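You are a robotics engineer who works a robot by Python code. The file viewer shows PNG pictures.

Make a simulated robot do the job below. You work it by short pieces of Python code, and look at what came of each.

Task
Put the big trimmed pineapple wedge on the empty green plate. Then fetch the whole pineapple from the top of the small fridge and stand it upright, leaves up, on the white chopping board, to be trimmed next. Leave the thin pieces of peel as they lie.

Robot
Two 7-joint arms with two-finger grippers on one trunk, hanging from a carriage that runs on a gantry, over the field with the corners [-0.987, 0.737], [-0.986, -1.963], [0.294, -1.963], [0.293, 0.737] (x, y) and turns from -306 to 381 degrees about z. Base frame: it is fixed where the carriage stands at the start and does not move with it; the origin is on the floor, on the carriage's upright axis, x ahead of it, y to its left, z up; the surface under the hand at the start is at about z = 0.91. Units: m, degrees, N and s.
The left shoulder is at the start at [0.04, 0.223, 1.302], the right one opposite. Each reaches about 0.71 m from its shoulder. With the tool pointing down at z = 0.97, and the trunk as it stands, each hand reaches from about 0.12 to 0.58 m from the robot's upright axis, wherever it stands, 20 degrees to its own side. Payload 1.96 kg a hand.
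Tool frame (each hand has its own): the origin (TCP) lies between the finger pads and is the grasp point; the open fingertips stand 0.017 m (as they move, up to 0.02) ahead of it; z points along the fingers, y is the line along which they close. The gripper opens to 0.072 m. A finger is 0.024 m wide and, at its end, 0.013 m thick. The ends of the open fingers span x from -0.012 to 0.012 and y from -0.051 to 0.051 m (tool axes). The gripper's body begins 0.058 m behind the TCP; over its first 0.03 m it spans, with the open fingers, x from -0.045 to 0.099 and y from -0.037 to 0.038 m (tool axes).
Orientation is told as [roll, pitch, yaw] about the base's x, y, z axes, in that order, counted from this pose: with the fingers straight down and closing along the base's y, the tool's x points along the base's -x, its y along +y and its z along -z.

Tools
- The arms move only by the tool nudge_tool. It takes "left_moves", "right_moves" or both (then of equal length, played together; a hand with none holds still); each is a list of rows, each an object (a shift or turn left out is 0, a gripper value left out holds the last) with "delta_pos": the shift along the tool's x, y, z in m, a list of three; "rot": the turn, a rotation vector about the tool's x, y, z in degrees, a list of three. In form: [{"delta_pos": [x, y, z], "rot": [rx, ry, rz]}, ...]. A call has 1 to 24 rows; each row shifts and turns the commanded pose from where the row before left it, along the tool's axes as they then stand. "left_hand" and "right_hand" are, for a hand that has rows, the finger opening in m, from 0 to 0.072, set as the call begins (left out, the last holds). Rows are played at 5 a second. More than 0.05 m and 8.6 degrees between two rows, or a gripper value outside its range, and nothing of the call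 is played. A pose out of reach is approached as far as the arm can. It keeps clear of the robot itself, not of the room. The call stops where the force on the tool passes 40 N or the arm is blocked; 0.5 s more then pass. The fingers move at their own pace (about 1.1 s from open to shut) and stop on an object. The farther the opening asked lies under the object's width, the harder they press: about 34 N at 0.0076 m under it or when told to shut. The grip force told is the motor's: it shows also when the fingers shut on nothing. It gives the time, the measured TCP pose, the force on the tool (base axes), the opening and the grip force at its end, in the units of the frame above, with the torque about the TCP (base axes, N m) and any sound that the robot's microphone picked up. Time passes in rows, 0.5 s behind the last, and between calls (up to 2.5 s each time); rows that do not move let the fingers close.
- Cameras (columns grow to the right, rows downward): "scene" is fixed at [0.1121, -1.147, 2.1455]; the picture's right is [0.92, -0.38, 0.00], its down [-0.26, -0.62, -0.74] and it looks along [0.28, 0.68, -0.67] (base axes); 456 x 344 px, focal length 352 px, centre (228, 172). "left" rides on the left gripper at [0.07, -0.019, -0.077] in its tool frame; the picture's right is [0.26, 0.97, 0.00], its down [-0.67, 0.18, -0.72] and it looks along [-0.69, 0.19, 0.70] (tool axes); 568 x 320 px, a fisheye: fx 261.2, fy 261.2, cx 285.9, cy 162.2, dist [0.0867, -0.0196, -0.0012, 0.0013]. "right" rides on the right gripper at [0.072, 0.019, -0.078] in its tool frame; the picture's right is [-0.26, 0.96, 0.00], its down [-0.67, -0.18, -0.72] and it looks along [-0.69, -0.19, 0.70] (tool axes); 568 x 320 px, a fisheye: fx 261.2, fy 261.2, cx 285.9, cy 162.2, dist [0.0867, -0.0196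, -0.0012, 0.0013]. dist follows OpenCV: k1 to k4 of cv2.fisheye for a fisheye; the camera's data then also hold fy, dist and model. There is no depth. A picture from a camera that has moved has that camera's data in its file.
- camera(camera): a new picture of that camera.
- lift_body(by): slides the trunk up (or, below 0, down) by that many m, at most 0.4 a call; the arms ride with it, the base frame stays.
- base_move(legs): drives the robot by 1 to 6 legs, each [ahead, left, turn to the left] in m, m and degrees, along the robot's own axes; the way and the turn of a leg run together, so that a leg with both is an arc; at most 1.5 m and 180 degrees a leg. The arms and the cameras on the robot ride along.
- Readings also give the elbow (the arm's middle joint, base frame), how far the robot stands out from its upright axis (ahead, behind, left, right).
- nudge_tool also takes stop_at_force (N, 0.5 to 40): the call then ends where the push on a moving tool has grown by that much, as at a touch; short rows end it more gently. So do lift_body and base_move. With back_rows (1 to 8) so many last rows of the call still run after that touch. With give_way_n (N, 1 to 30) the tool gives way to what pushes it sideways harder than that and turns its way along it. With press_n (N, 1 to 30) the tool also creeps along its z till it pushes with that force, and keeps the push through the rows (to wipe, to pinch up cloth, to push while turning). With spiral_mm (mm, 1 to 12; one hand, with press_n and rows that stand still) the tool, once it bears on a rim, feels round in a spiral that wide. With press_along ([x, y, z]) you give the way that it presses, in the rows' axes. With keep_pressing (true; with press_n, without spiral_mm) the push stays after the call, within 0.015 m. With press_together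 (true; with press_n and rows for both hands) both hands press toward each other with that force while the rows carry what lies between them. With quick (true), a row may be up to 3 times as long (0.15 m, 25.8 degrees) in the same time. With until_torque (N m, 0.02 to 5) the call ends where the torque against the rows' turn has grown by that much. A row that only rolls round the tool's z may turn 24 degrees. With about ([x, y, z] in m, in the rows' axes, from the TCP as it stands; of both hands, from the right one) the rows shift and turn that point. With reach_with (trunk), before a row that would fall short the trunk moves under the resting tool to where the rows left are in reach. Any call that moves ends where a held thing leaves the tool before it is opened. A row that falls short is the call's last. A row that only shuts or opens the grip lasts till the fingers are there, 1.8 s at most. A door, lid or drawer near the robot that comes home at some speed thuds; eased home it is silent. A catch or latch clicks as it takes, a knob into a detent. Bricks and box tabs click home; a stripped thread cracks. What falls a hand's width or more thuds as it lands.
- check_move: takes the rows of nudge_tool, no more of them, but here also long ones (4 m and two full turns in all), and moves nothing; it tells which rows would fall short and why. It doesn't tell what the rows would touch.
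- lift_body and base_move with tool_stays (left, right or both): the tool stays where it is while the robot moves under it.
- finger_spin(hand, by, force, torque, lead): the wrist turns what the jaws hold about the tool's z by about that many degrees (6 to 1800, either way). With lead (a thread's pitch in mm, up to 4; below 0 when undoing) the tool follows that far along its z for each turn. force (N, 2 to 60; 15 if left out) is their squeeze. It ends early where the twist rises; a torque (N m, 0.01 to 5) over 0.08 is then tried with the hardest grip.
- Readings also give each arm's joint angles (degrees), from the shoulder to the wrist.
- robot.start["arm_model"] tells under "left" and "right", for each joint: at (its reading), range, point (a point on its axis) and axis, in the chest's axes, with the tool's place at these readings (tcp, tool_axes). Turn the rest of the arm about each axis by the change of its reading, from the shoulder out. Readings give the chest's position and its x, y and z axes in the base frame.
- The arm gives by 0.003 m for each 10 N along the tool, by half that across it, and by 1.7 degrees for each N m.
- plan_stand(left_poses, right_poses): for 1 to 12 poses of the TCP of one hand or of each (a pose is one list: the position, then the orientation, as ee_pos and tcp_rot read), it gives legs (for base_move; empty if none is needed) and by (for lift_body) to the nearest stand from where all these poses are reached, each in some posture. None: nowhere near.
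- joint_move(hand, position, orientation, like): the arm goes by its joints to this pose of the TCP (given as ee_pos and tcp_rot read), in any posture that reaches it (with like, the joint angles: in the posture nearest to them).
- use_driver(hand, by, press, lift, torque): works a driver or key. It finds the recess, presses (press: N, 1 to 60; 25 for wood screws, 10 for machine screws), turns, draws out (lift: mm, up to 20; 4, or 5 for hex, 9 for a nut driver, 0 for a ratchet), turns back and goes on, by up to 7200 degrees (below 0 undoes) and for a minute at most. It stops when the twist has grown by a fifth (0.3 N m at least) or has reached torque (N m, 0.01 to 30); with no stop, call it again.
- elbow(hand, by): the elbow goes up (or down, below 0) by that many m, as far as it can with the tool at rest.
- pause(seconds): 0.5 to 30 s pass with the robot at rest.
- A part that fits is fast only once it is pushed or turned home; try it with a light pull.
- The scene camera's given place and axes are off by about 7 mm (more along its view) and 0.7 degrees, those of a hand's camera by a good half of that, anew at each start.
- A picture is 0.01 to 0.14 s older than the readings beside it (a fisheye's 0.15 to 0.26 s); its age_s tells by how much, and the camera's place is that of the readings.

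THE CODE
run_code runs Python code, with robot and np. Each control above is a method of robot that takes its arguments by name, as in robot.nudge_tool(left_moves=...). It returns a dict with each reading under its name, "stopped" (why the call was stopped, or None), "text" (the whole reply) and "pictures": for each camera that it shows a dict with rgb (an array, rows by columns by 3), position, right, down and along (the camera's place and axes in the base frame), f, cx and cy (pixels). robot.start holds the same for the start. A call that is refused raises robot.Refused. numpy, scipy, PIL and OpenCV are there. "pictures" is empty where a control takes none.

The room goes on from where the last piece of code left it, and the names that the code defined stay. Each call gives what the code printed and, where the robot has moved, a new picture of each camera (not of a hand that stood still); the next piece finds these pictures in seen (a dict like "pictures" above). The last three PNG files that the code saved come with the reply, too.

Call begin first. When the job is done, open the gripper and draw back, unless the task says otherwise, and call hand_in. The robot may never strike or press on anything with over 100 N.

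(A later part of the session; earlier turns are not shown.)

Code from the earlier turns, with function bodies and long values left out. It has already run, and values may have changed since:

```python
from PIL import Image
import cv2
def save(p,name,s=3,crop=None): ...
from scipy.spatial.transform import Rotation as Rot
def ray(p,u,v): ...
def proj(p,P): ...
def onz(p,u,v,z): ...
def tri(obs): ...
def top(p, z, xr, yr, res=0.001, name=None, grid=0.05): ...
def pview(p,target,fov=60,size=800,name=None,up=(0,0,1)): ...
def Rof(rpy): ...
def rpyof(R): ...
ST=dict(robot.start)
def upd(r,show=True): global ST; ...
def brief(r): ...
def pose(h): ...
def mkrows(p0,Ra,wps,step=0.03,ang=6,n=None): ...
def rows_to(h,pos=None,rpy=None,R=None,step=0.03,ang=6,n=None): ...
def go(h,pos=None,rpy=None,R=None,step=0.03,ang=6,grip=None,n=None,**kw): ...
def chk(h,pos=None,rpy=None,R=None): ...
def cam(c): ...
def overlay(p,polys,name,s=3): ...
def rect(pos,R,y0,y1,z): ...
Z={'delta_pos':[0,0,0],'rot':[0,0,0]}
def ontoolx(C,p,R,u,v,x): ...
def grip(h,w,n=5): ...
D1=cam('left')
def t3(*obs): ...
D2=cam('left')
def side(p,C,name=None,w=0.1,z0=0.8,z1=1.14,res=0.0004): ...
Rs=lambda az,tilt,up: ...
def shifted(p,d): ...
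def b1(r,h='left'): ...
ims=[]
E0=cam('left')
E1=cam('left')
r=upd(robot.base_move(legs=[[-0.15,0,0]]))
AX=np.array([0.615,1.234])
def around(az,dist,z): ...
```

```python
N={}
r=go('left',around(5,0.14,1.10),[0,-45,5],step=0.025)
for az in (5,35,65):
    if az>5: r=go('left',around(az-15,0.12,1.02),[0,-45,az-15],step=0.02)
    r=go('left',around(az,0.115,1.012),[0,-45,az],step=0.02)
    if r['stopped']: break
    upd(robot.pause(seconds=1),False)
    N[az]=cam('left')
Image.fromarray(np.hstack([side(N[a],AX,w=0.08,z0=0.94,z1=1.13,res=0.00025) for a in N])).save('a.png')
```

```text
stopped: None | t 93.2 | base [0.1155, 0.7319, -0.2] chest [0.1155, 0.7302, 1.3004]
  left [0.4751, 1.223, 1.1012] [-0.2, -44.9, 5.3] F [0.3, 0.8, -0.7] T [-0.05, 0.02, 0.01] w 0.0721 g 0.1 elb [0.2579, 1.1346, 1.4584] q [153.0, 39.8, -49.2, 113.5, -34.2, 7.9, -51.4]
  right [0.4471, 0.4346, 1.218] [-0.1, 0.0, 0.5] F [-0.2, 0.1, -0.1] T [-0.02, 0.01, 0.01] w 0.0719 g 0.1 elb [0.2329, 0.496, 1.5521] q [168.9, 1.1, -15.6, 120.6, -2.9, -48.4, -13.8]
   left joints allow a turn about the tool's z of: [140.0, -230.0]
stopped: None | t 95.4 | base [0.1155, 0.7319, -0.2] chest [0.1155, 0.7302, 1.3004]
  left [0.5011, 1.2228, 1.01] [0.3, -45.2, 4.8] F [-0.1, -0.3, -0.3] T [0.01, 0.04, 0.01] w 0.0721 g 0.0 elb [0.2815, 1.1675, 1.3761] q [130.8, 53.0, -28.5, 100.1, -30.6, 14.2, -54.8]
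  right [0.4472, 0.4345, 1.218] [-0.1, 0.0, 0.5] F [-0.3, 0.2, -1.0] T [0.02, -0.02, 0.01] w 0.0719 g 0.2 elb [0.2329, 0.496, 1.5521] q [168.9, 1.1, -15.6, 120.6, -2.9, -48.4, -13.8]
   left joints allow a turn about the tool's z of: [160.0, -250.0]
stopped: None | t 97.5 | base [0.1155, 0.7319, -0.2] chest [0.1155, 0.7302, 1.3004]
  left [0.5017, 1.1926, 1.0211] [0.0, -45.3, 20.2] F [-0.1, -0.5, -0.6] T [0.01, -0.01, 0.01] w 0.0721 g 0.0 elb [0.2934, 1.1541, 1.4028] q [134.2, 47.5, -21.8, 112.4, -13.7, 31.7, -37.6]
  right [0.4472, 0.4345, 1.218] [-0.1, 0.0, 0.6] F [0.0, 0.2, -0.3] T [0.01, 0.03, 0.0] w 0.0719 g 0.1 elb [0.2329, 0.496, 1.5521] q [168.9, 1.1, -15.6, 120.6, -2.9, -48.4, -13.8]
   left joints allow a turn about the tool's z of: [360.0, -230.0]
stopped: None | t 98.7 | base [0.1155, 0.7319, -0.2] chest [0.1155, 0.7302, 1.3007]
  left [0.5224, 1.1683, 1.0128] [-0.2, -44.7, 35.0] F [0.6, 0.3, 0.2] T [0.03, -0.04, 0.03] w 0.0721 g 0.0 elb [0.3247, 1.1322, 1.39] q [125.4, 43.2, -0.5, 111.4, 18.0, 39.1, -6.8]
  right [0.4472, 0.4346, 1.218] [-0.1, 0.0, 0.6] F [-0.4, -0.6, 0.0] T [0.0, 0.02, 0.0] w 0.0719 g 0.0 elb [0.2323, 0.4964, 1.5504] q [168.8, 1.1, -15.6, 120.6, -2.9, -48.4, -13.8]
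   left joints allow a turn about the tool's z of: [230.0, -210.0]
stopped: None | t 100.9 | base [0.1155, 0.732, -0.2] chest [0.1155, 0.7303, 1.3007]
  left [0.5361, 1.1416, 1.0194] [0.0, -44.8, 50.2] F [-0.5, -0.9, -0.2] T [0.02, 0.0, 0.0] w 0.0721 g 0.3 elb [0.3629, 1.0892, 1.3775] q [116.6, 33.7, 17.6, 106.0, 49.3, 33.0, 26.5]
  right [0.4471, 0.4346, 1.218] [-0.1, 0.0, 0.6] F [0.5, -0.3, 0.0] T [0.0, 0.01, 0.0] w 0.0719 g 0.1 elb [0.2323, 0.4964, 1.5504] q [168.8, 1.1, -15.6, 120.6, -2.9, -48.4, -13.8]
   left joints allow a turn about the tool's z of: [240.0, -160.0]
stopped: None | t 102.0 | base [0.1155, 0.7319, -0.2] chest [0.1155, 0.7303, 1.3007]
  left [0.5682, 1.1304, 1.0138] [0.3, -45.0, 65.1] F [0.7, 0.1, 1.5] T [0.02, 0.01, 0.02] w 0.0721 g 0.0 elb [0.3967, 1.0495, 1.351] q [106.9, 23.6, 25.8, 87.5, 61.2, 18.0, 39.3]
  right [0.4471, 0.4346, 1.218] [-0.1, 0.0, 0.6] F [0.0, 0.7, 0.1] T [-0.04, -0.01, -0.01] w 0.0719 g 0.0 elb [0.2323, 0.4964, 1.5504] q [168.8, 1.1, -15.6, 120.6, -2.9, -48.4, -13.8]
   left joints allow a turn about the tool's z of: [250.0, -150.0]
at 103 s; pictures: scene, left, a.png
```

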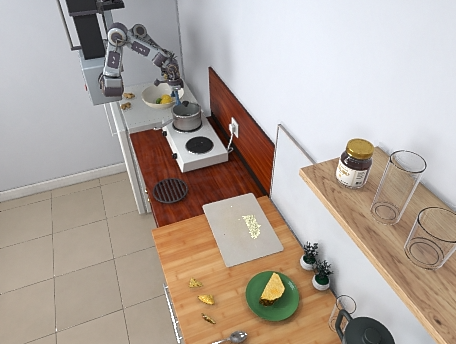

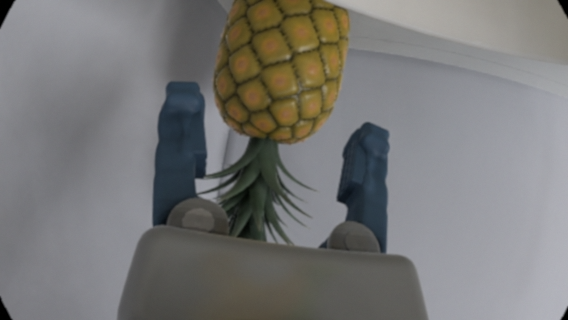

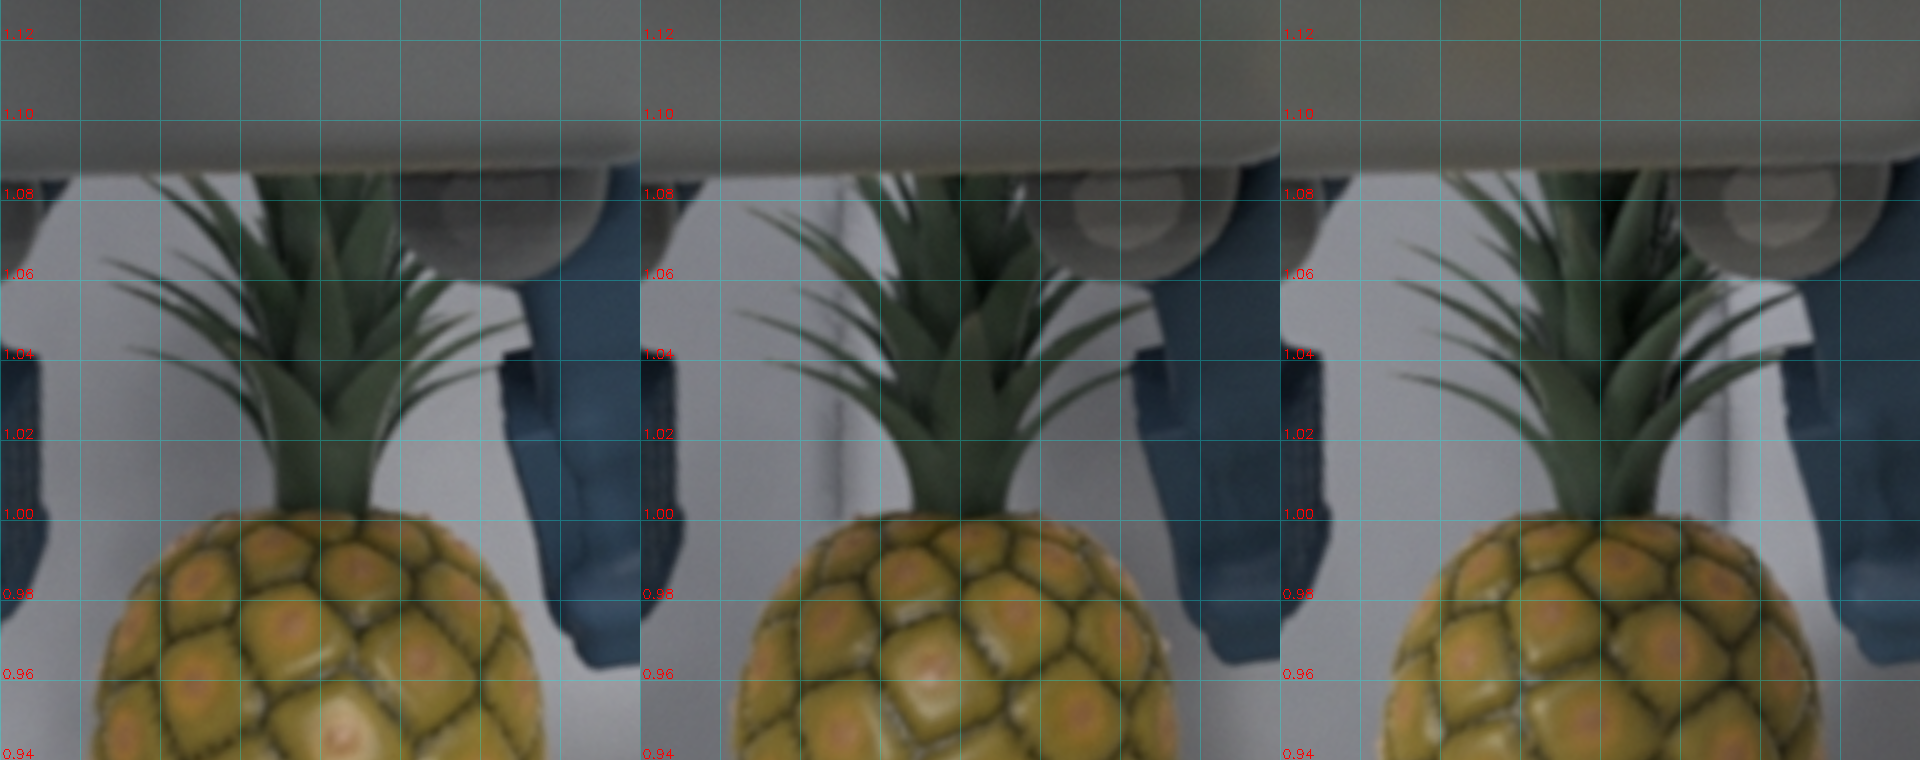

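```python
r=go('left',around(50,0.20,1.15),[0,-45,50],step=0.025)
from scipy.optimize import least_squares
AM=robot.start['arm_model']
def fk(h,q):
    m=AM[h]; T=np.eye(4); pts=[]
    for i in range(7):
        a=np.array(m['axis'][i]); a=a/np.linalg.norm(a); p=np.array(m['point'][i])
        pts.append(T[:3,:3]@p+T[:3,3])
        Rr=Rot.from_rotvec(a*np.radians(q[i]-m['at'][i])).as_matrix(); M=np.eye(4); M[:3,:3]=Rr; M[:3,3]=p-Rr@p
        T=T@M
    return T[:3,:3]@np.array(m['tcp'])+T[:3,3], T[:3,:3]@np.array(m['tool_axes']).T, np.array(pts)
def chest(): return np.array(ST['chest position']),np.array(ST['chest axes']).T
c,CA=chest(); p,R,pts=fk('left',ST['left_joint angles']); print(c+CA@p,rpyof(CA@R))
def ik(h,pos,R,c,CA=np.eye(3),n=40,seed=0):
    rg=np.array(AM[h]['range']); rs=np.random.RandomState(seed); out=[]
    P=CA.T@(np.array(pos)-c); Rt=CA.T@R
    mid=rg.mean(1); half=(rg[:,1]-rg[:,0])/2
    def f(q):
        p,Rq,_=fk(h,q); return np.r_[(p-P)*100,Rot.from_matrix(Rt.T@Rq).as_rotvec()*20,0.05*((q-mid)/half)**4]
    for i in range(n):
        s=least_squares(f,rs.uniform(rg[:,0]*.9+mid*.1,rg[:,1]*.9+mid*.1),bounds=(rg[:,0],rg[:,1]),max_nfev=150)
        if np.linalg.norm(s.fun[:6])<0.05 and not any(np.abs(s.x-o).max()<10 for o in out): out.append(s.x)
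    return out
for az in (15,35,55):
    print('az',az)
    for q in ik('left',[AX[0],AX[1],1.014],Rs(az,3,True),c,CA,n=10):
        p,R,pts=fk('left',q); print(q.round(0),'elbow',(c+CA@pts[3]).round(3),'wrist',(c+CA@pts[5]).round(3))
```

```text
stopped: None | t 104.9 | base [0.1155, 0.7319, -0.2] chest [0.1155, 0.7303, 1.3003]
  left [0.4838, 1.0816, 1.1477] [0.4, -45.2, 49.5] F [-0.3, -0.5, 0.8] T [0.02, 0.0, -0.02] w 0.0721 g 0.1 elb [0.3127, 1.0707, 1.4743] q [144.0, 28.7, 24.6, 133.7, 69.6, 18.0, 44.9]
  right [0.4472, 0.4346, 1.218] [-0.1, 0.0, 0.5] F [0.8, 1.1, -0.4] T [-0.01, 0.03, -0.01] w 0.0719 g 0.0 elb [0.2326, 0.4947, 1.5506] q [168.9, 1.1, -15.6, 120.6, -2.9, -48.5, -13.8]
   left joints allow a turn about the tool's z of: [220.0, -120.0]
[0.48281825 1.08136199 1.14766243] [  0.43224616 -45.10102443  49.54030995]
az 15
[ 45.  61.  80.  62. -50.  19.  94.] elbow [0.257 1.169 1.192] wrist [0.448 1.189 1.023]
[ 37.   1. -94.  61.  53.  24. -39.] elbow [0.312 0.987 1.093] wrist [0.448 1.189 1.023]
[ 71.   7. -38.  65.  43.  66. -98.] elbow [0.39  1.002 1.194] wrist [0.448 1.189 1.023]
az 35
[ 56.  56.  66.  66. -50.  50.  95.] elbow [0.287 1.155 1.197] wrist [0.473 1.135 1.023]
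[ 65.  54.  51.  67. -47.  56. 105.] elbow [0.301 1.153 1.214] wrist [0.473 1.135 1.023]
[  36.  -11. -103.   72.   28.    8.  -42.] elbow [0.315 0.93  1.094] wrist [0.473 1.135 1.023]
[  79.    7.  -20.   67.   49.   52. -112.] elbow [0.403 0.997 1.227] wrist [0.473 1.135 1.023]
[  75.    2.  -30.   66.   51.   44. -100.] elbow [0.399 0.976 1.208] wrist [0.473 1.135 1.023]
az 55
[ 53.  47.  76.  59. -45.  70.  91.] elbow [0.31  1.125 1.177] wrist [0.516 1.092 1.023]
[  40.  -15. -111.   67.    4.  -12.  -43.] elbow [0.328 0.911 1.108] wrist [0.516 1.092 1.023]
[  75.    2.  -20.   54.   58.   22. -112.] elbow [0.399 0.971 1.208] wrist [0.516 1.092 1.023]
[  79.   12.    3.   52.   61.   39. -129.] elbow [0.4   1.006 1.223] wrist [0.516 1.092 1.023]
at 105 s; pictures: scene, left
```

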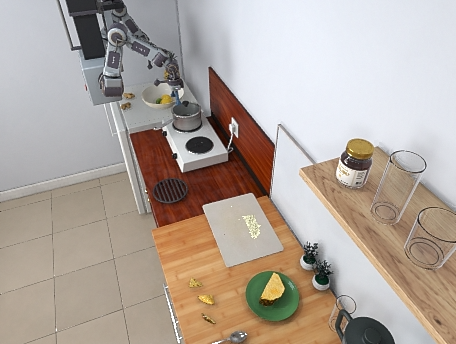

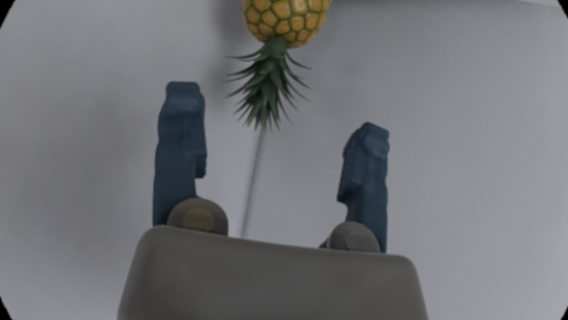

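```python
AZ=35
p0,Ra=pose('left')
Rd=Rs(AZ,25,False)
Rz=lambda a: Rot.from_euler('z',a,degrees=True).as_matrix()
P1=around(AZ,0.15,1.13)
wps=[(P1,Rd),(P1,Rd@Rz(90)),(P1,Rd@Rz(179.9)),(around(AZ,0.12,1.08),Rs(AZ,3,True)),(around(AZ,0.12,1.014),Rs(AZ,3,True)),(around(AZ,0.0,1.014),Rs(AZ,3,True))]
print(robot.check_move(left_moves=mkrows(p0,Ra,wps,n=4))['text'])
```

```text
every row is in reach
at 105 s; pictures: scene
```

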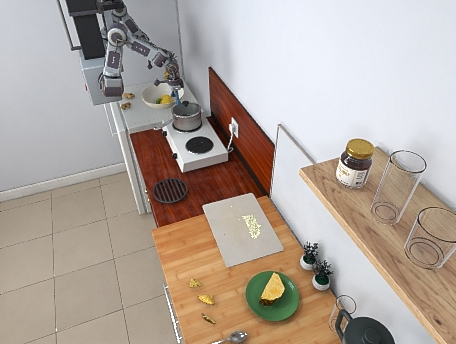

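```python
r=go('left',P1,R=Rd,step=0.025)
r=go('left',P1,R=Rd@Rz(90),ang=8)
r=go('left',P1,R=Rd@Rz(179.9),ang=8)
r=go('left',around(AZ,0.125,1.07),R=Rs(AZ,3,True),step=0.02,ang=4)
upd(robot.pause(seconds=1),False)
F1=cam('left'); save(F1,'a.png'); S7=cam('scene'); save(S7,'b.png',7,(80,10,220,140))
```

```text
stopped: None | t 106.5 | base [0.1155, 0.7319, -0.2] chest [0.1155, 0.7302, 1.3003]
  left [0.4933, 1.1471, 1.131] [-0.9, -65.1, 35.7] F [0.6, 0.1, -0.4] T [0.03, -0.02, 0.01] w 0.0721 g 0.1 elb [0.2898, 1.1278, 1.4399] q [143.7, 42.5, 1.3, 134.9, 47.9, 63.6, 15.9]
  right [0.4472, 0.4345, 1.218] [0.0, 0.0, 0.5] F [0.4, -0.4, 0.0] T [0.0, -0.04, 0.01] w 0.0719 g 0.0 elb [0.2337, 0.4957, 1.5508] q [168.9, 1.1, -15.6, 120.6, -2.9, -48.5, -13.8]
   left joints allow a turn about the tool's z of: [230.0, -200.0]
stopped: None | t 109.5 | base [0.1155, 0.7319, -0.2] chest [0.1155, 0.7298, 1.3028]
  left [0.4911, 1.1467, 1.1289] [65.1, 0.2, -54.8] F [-0.2, 0.2, -0.1] T [-0.02, 0.01, -0.01] w 0.0721 g 0.0 elb [0.3574, 1.0073, 1.4618] q [134.3, 10.7, -11.5, 135.0, 36.8, 59.9, -47.9]
  right [0.4472, 0.4346, 1.218] [-0.1, 0.0, 0.5] F [-0.4, -0.3, 0.5] T [-0.02, -0.01, -0.01] w 0.0719 g 0.0 elb [0.2318, 0.4994, 1.55] q [168.7, 1.1, -15.6, 120.7, -2.9, -48.2, -13.8]
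   left joints allow a turn about the tool's z of: [140.0, -290.0]
stopped: None | t 112.5 | base [0.1155, 0.7319, -0.2] chest [0.1167, 0.7308, 1.3024]
  left [0.4934, 1.1493, 1.1285] [0.3, 64.6, -144.6] F [0.1, -0.6, -0.5] T [0.02, -0.01, 0.01] w 0.0721 g 0.0 elb [0.3773, 0.9187, 1.4351] q [127.0, -10.0, -25.9, 135.0, 18.2, 57.8, -129.1]
  right [0.4472, 0.4346, 1.218] [-0.1, 0.0, 0.5] F [-0.1, -0.4, 0.3] T [0.02, 0.01, -0.03] w 0.0719 g 0.2 elb [0.2341, 0.4946, 1.552] q [168.9, 1.1, -15.6, 120.6, -2.9, -48.4, -13.8]
   left joints allow a turn about the tool's z of: [50.0, -360.0]
stopped: None | t 114.2 | base [0.1155, 0.7319, -0.2] chest [0.1167, 0.7308, 1.3025]
  left [0.5139, 1.162, 1.0715] [-1.9, 87.3, -146.9] F [0.9, 0.8, 0.8] T [0.01, 0.02, 0.01] w 0.0721 g 0.0 elb [0.395, 0.8852, 1.2199] q [76.3, -18.4, -32.7, 109.8, 83.2, 40.9, -51.5]
  right [0.4472, 0.4345, 1.218] [-0.1, 0.0, 0.5] F [-0.1, 0.9, 0.0] T [-0.02, -0.02, -0.01] w 0.0719 g 0.0 elb [0.2341, 0.4946, 1.552] q [168.9, 1.1, -15.6, 120.6, -2.9, -48.4, -13.8]
   left joints allow a turn about the tool's z of: [120.0, -220.0]
at 115 s; pictures: scene, left, a.png, b.png
```

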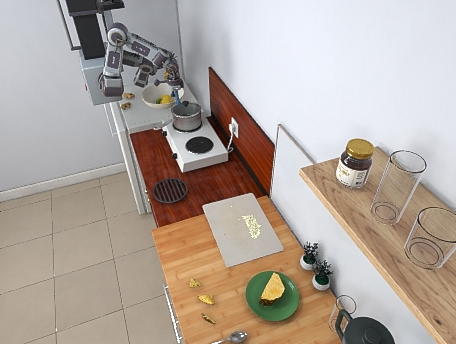

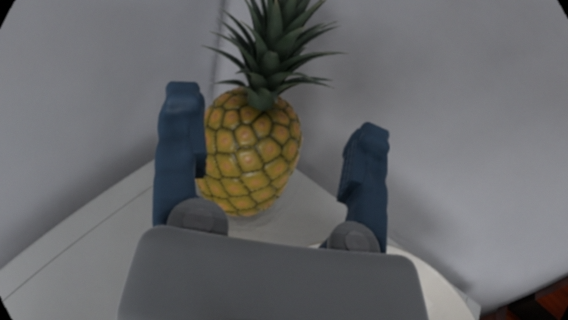

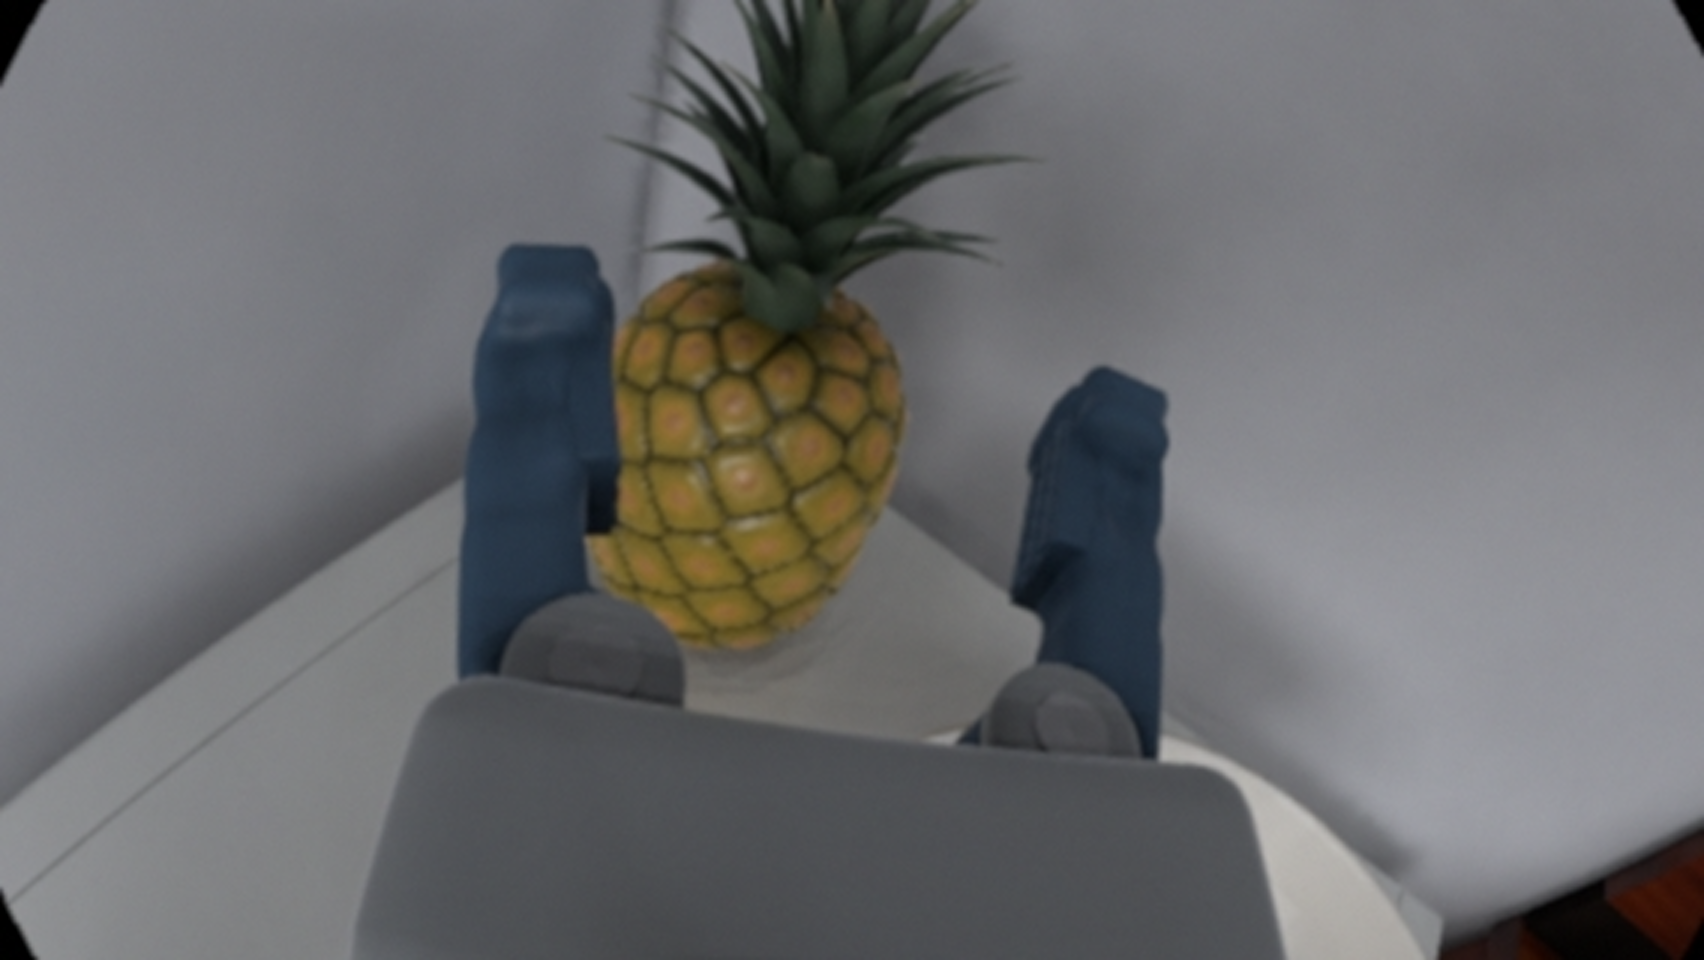

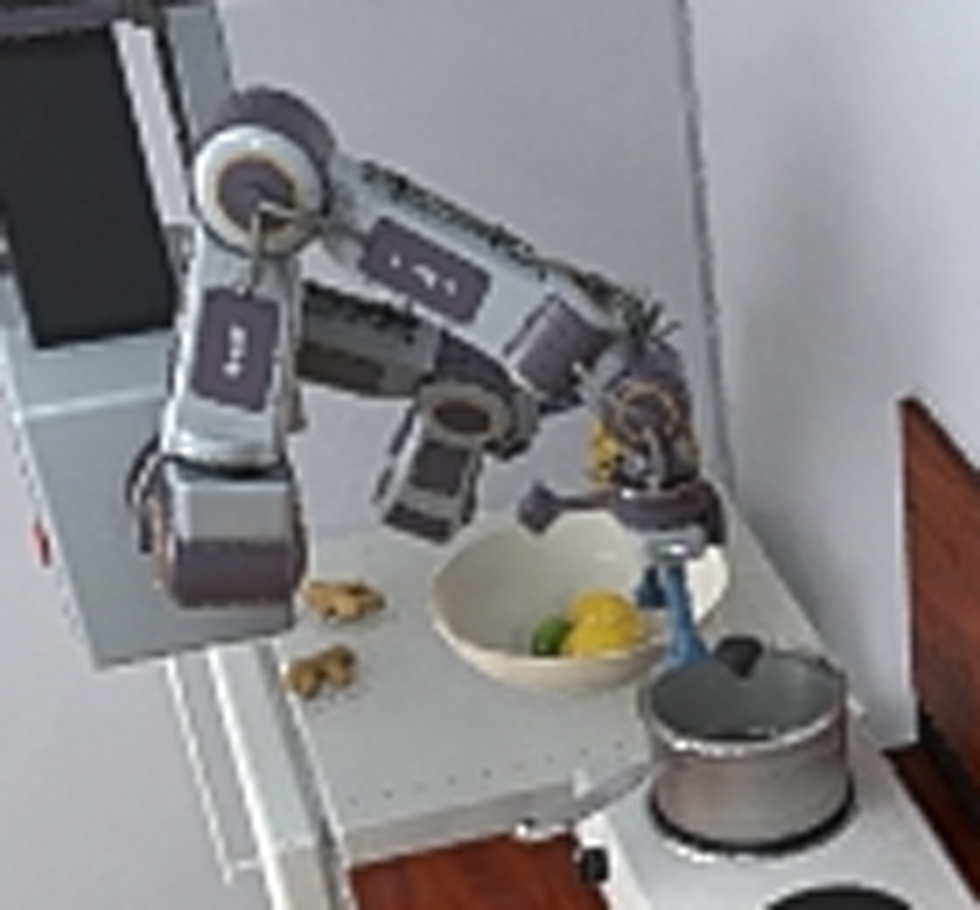

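```python
rim=[(D1,722,370),(D1,950,178),(D1,1153,330),(D1,920,528),(D1,780,245),(D1,1100,235),(D1,780,485),(D2,840,101),(D2,650,52),(D2,1050,42),(F1,1165,738),(F1,1300,802),(F1,1420,950),(F1,945,735)]
def fr(x):
    return [np.hypot(*(onz(p,u/3-.5,v/3-.5,x[2])[:2]-x[:2]))-x[3] for p,u,v in rim]
s=least_squares(fr,[0.5,1.0,0.91,0.14]); print('bowl',s.x.round(3),s.fun.round(4))
Image.fromarray(side(F1,AX,w=0.08,z0=0.92,z1=1.13,res=0.00025)).save('a.png')
p0,Ra=pose('left')
wps=[(around(AZ,0.10,1.014),Rs(AZ,3,True)),(around(AZ,0.0,1.014),Rs(AZ,3,True)),(around(AZ,0.0,1.10),Rs(AZ,3,True))]
print(robot.check_move(left_moves=mkrows(p0,Ra,wps,n=8))['text'])
```

```text
bowl [0.492 1.    0.93  0.146] [-0.0054  0.0023  0.0002 -0.0081 -0.0026  0.0005 -0.0046  0.0017  0.0004
 -0.0008  0.0038  0.006   0.0027  0.0039]
every row is in reach
at 115 s; pictures: scene, a.png
```

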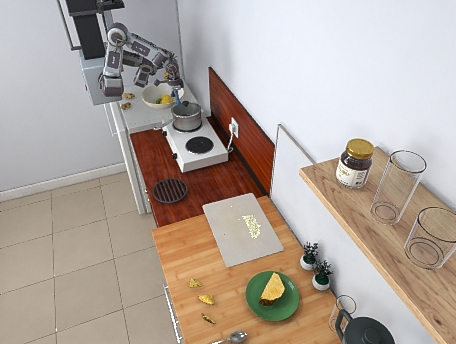

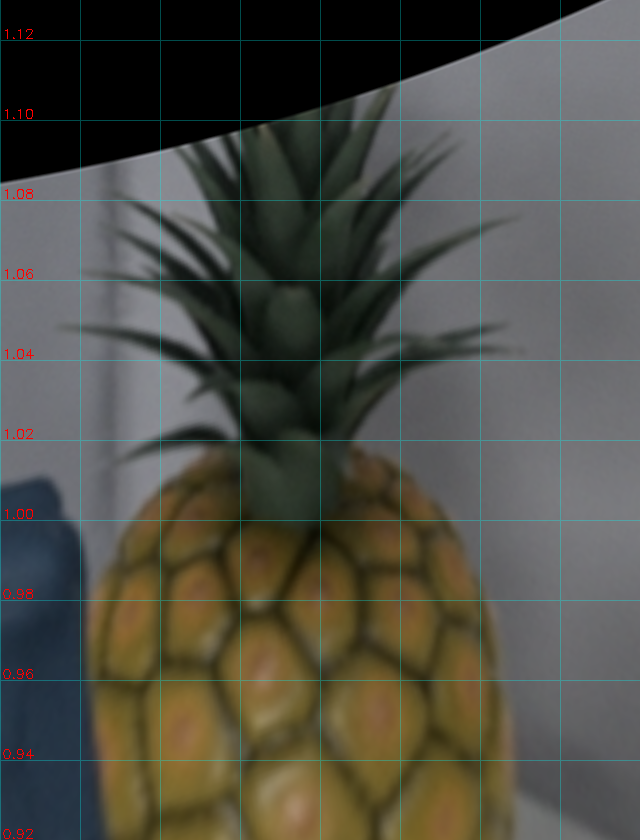

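```python
AX=np.array([0.6133,1.2365]); RG=Rs(AZ,2,True)
r=go('left',around(AZ,0.095,1.04),R=RG,step=0.008)
r=go('left',around(AZ,0.085,1.016),R=RG,step=0.004,stop_at_force=4)
upd(robot.pause(seconds=1))
F2=cam('left'); save(F2,'a.png'); S8=cam('scene'); save(S8,'b.png',7,(80,10,220,140))
print(np.round(around(AZ,0.085,1.016),4))
```

```text
stopped: None | t 116.8 | base [0.1155, 0.7319, -0.2] chest [0.1161, 0.73, 1.3002]
  left [0.5348, 1.1834, 1.0385] [8.2, 87.8, -137.0] F [0.1, 0.6, -0.2] T [0.0, 0.01, 0.02] w 0.0721 g 0.1 elb [0.3861, 0.9008, 1.1929] q [69.8, -15.4, -38.2, 96.3, 74.5, 39.0, -59.3]
  right [0.4471, 0.4346, 1.218] [-0.1, 0.0, 0.5] F [0.1, -0.2, 0.1] T [0.01, 0.01, 0.0] w 0.0719 g 0.1 elb [0.2355, 0.4963, 1.5497] q [169.0, 1.1, -15.6, 120.5, -2.9, -48.6, -13.8]
   left joints allow a turn about the tool's z of: [120.0, -240.0]
stopped: None | t 118.7 | base [0.1155, 0.7319, -0.2] chest [0.1161, 0.73, 1.3002]
  left [0.543, 1.1875, 1.0176] [1.6, 88.3, -143.5] F [0.1, 0.6, 1.0] T [0.0, -0.02, -0.01] w 0.0721 g 0.1 elb [0.3834, 0.909, 1.1774] q [66.2, -13.4, -38.7, 87.9, 72.1, 37.0, -64.4]
  right [0.4472, 0.4346, 1.218] [-0.1, 0.0, 0.5] F [-0.2, -0.2, 1.1] T [-0.01, -0.01, -0.03] w 0.0719 g 0.0 elb [0.2355, 0.4963, 1.5497] q [169.0, 1.1, -15.6, 120.5, -2.9, -48.6, -13.8]
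   left joints allow a turn about the tool's z of: [120.0, -250.0]
stopped: None | t 119.7 | base [0.1155, 0.7319, -0.2] chest [0.1161, 0.7299, 1.3002]
  left [0.5431, 1.1875, 1.0177] [1.7, 88.2, -143.2] F [-0.3, 0.9, 0.2] T [0.0, 0.01, -0.04] w 0.0721 g 0.0 elb [0.3834, 0.909, 1.1774] q [66.3, -13.4, -38.7, 87.9, 72.1, 37.1, -64.4]
  right [0.4472, 0.4346, 1.218] [-0.1, 0.0, 0.5] F [-0.3, 0.6, 0.0] T [-0.03, 0.01, -0.03] w 0.0719 g 0.1 elb [0.2355, 0.4963, 1.5497] q [169.0, 1.1, -15.6, 120.5, -2.9, -48.6, -13.8]
[0.5437 1.1877 1.016 ]
at 120 s; pictures: scene, left, a.png, b.png
```

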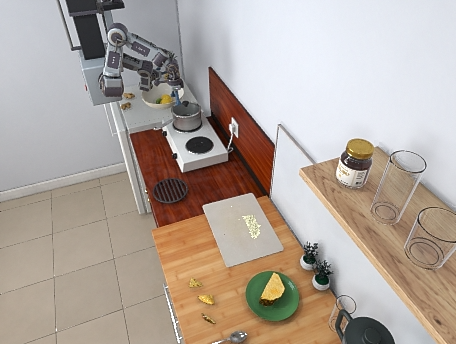

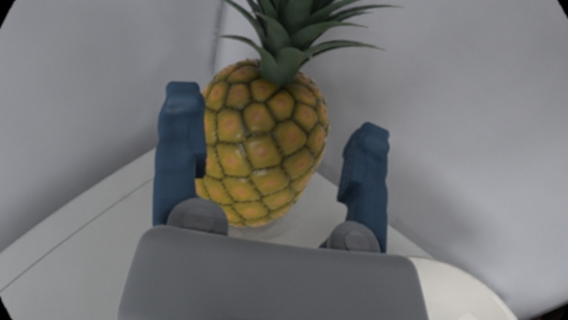

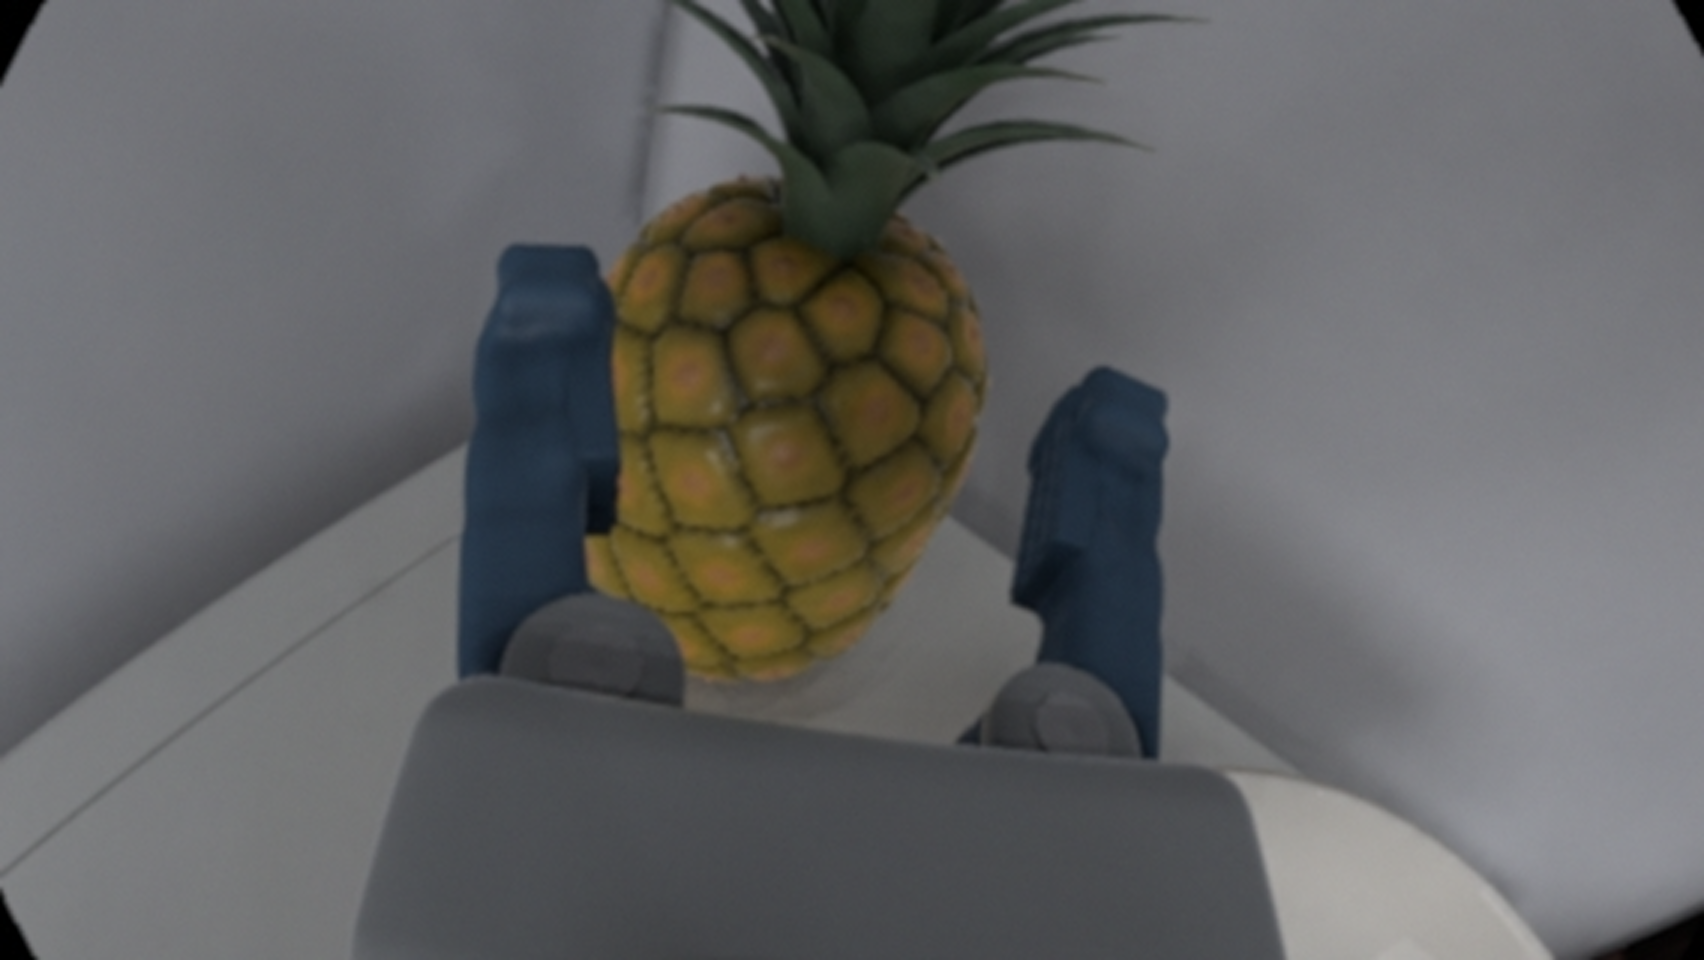

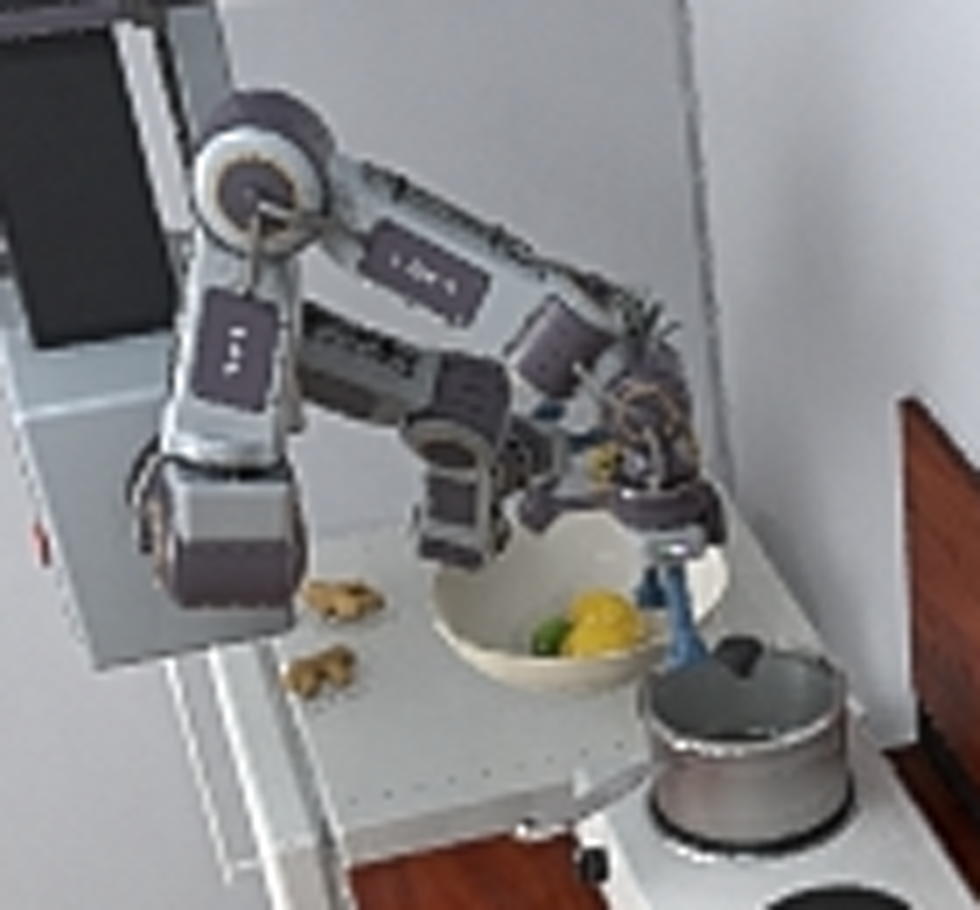

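```python
M=[t3((F1,792,335),(F2,848,260)),t3((F1,1000,263),(F2,1153,150)),t3((F1,648,249),(F2,660,108)),t3((F1,1040,160),(F2,1208,20))]
for m in M: print(m)
def marks(p,name,s=3):
    im=cv2.resize(p['rgb'],None,fx=s,fy=s,interpolation=cv2.INTER_CUBIC)
    for X,_ in M:
        u,v=(proj(p,X)+.5)*s; cv2.drawMarker(im,(int(u),int(v)),(255,0,0),cv2.MARKER_CROSS,16,1)
    Image.fromarray(im).save(name)
r=go('left',around(AZ,0.04,1.015),R=RG,step=0.003,stop_at_force=2)
upd(robot.pause(seconds=1))
F3=cam('left'); marks(F3,'a.png'); print(np.round(around(AZ,0.04,1.015),4))
```

```text
(array([0.6137, 1.2347, 0.9982]), [0.0001, 0.0001])
(array([0.6263, 1.1864, 1.0499]), [0.0003, 0.0003])
(array([0.5687, 1.2562, 1.0348]), [0.0002, 0.0002])
(array([0.6385, 1.1908, 1.0757]), [0.0009, 0.0009])
stopped: None | t 123.4 | base [0.1155, 0.7319, -0.2] chest [0.1161, 0.73, 1.3002]
  left [0.581, 1.2125, 1.015] [1.4, 88.2, -143.5] F [-0.2, -0.5, -0.1] T [-0.01, 0.0, 0.03] w 0.0721 g 0.0 elb [0.3834, 0.9335, 1.1753] q [66.3, -9.2, -43.2, 76.8, 60.7, 36.0, -75.3]
  right [0.4472, 0.4346, 1.218] [-0.1, 0.0, 0.5] F [-0.6, -0.1, 0.1] T [-0.01, -0.01, -0.02] w 0.0719 g 0.0 elb [0.2355, 0.4963, 1.5497] q [169.0, 1.1, -15.6, 120.5, -2.9, -48.6, -13.8]
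   left joints allow a turn about the tool's z of: [160.0, -360.0]
stopped: None | t 124.4 | base [0.1155, 0.7319, -0.2] chest [0.1161, 0.7299, 1.3002]
  left [0.5812, 1.2123, 1.015] [1.9, 88.1, -143.1] F [-0.1, -0.6, 0.2] T [0.01, -0.03, 0.02] w 0.0721 g 0.1 elb [0.3858, 0.9337, 1.1774] q [66.3, -9.2, -43.3, 76.8, 60.6, 36.0, -75.3]
  right [0.4471, 0.4346, 1.218] [-0.1, 0.0, 0.5] F [-0.2, 0.1, -0.2] T [-0.02, 0.03, 0.01] w 0.0719 g 0.1 elb [0.2355, 0.4963, 1.5497] q [169.0, 1.1, -15.6, 120.5, -2.9, -48.6, -13.8]
[0.5805 1.2136 1.015 ]
at 124 s; pictures: scene, left, a.png
```

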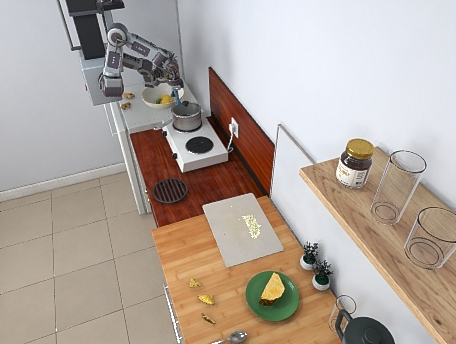

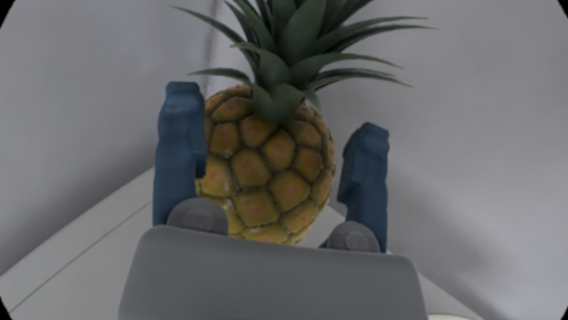

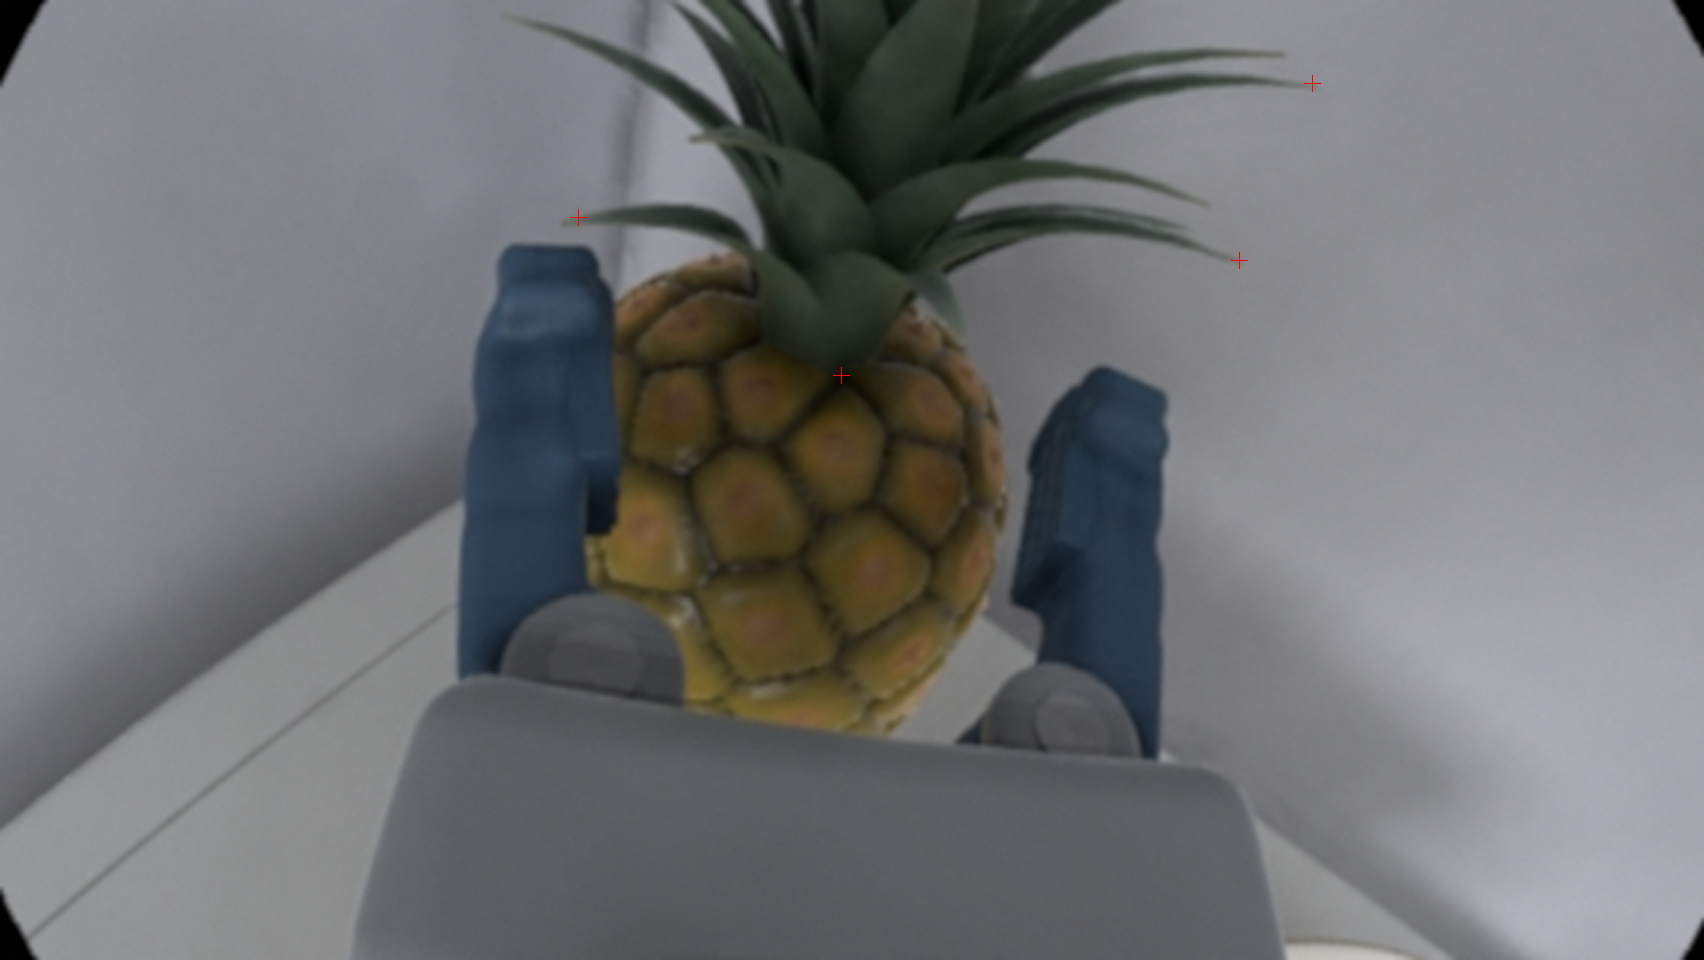

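```python
r=go('left',around(AZ,0.022,1.015),R=RG,step=0.002,stop_at_force=2)
upd(robot.pause(seconds=1))
F4=cam('left'); marks(F4,'a.png'); print(np.round(around(AZ,0.022,1.015),4))
print(t3((F1,792,335),(F2,848,260),(F3,843,380)))
```

```text
stopped: None | t 126.9 | base [0.1155, 0.7319, -0.2] chest [0.1161, 0.73, 1.3002]
  left [0.5971, 1.2254, 1.0149] [-10.5, 87.9, -155.5] F [0.5, 0.2, 0.5] T [0.01, 0.0, 0.01] w 0.0721 g 0.1 elb [0.3871, 0.9399, 1.1788] q [66.2, -7.2, -45.6, 72.1, 55.5, 35.0, -79.7]
  right [0.4471, 0.4346, 1.218] [-0.1, 0.0, 0.5] F [0.0, -0.6, -0.1] T [0.02, -0.01, 0.01] w 0.0719 g 0.0 elb [0.2355, 0.4963, 1.5497] q [169.0, 1.1, -15.6, 120.5, -2.9, -48.6, -13.8]
   left joints allow a turn about the tool's z of: [160.0, -360.0]
stopped: None | t 127.9 | base [0.1155, 0.7319, -0.2] chest [0.1161, 0.7299, 1.3002]
  left [0.5971, 1.2252, 1.0148] [-9.8, 87.7, -154.7] F [-0.6, -0.9, 0.3] T [0.01, -0.02, -0.04] w 0.0721 g 0.0 elb [0.3871, 0.9399, 1.1788] q [66.2, -7.2, -45.6, 72.1, 55.5, 35.0, -79.7]
  right [0.4471, 0.4346, 1.218] [-0.1, 0.0, 0.5] F [-0.6, -0.1, -0.3] T [0.0, -0.04, 0.02] w 0.0719 g 0.1 elb [0.2355, 0.4963, 1.5497] q [169.0, 1.1, -15.6, 120.5, -2.9, -48.6, -13.8]
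[0.5953 1.2239 1.015 ]
(array([0.6106, 1.2329, 1.0004]), [0.0004, 0.0002, 0.0004])
at 128 s; pictures: scene, left, a.png
```

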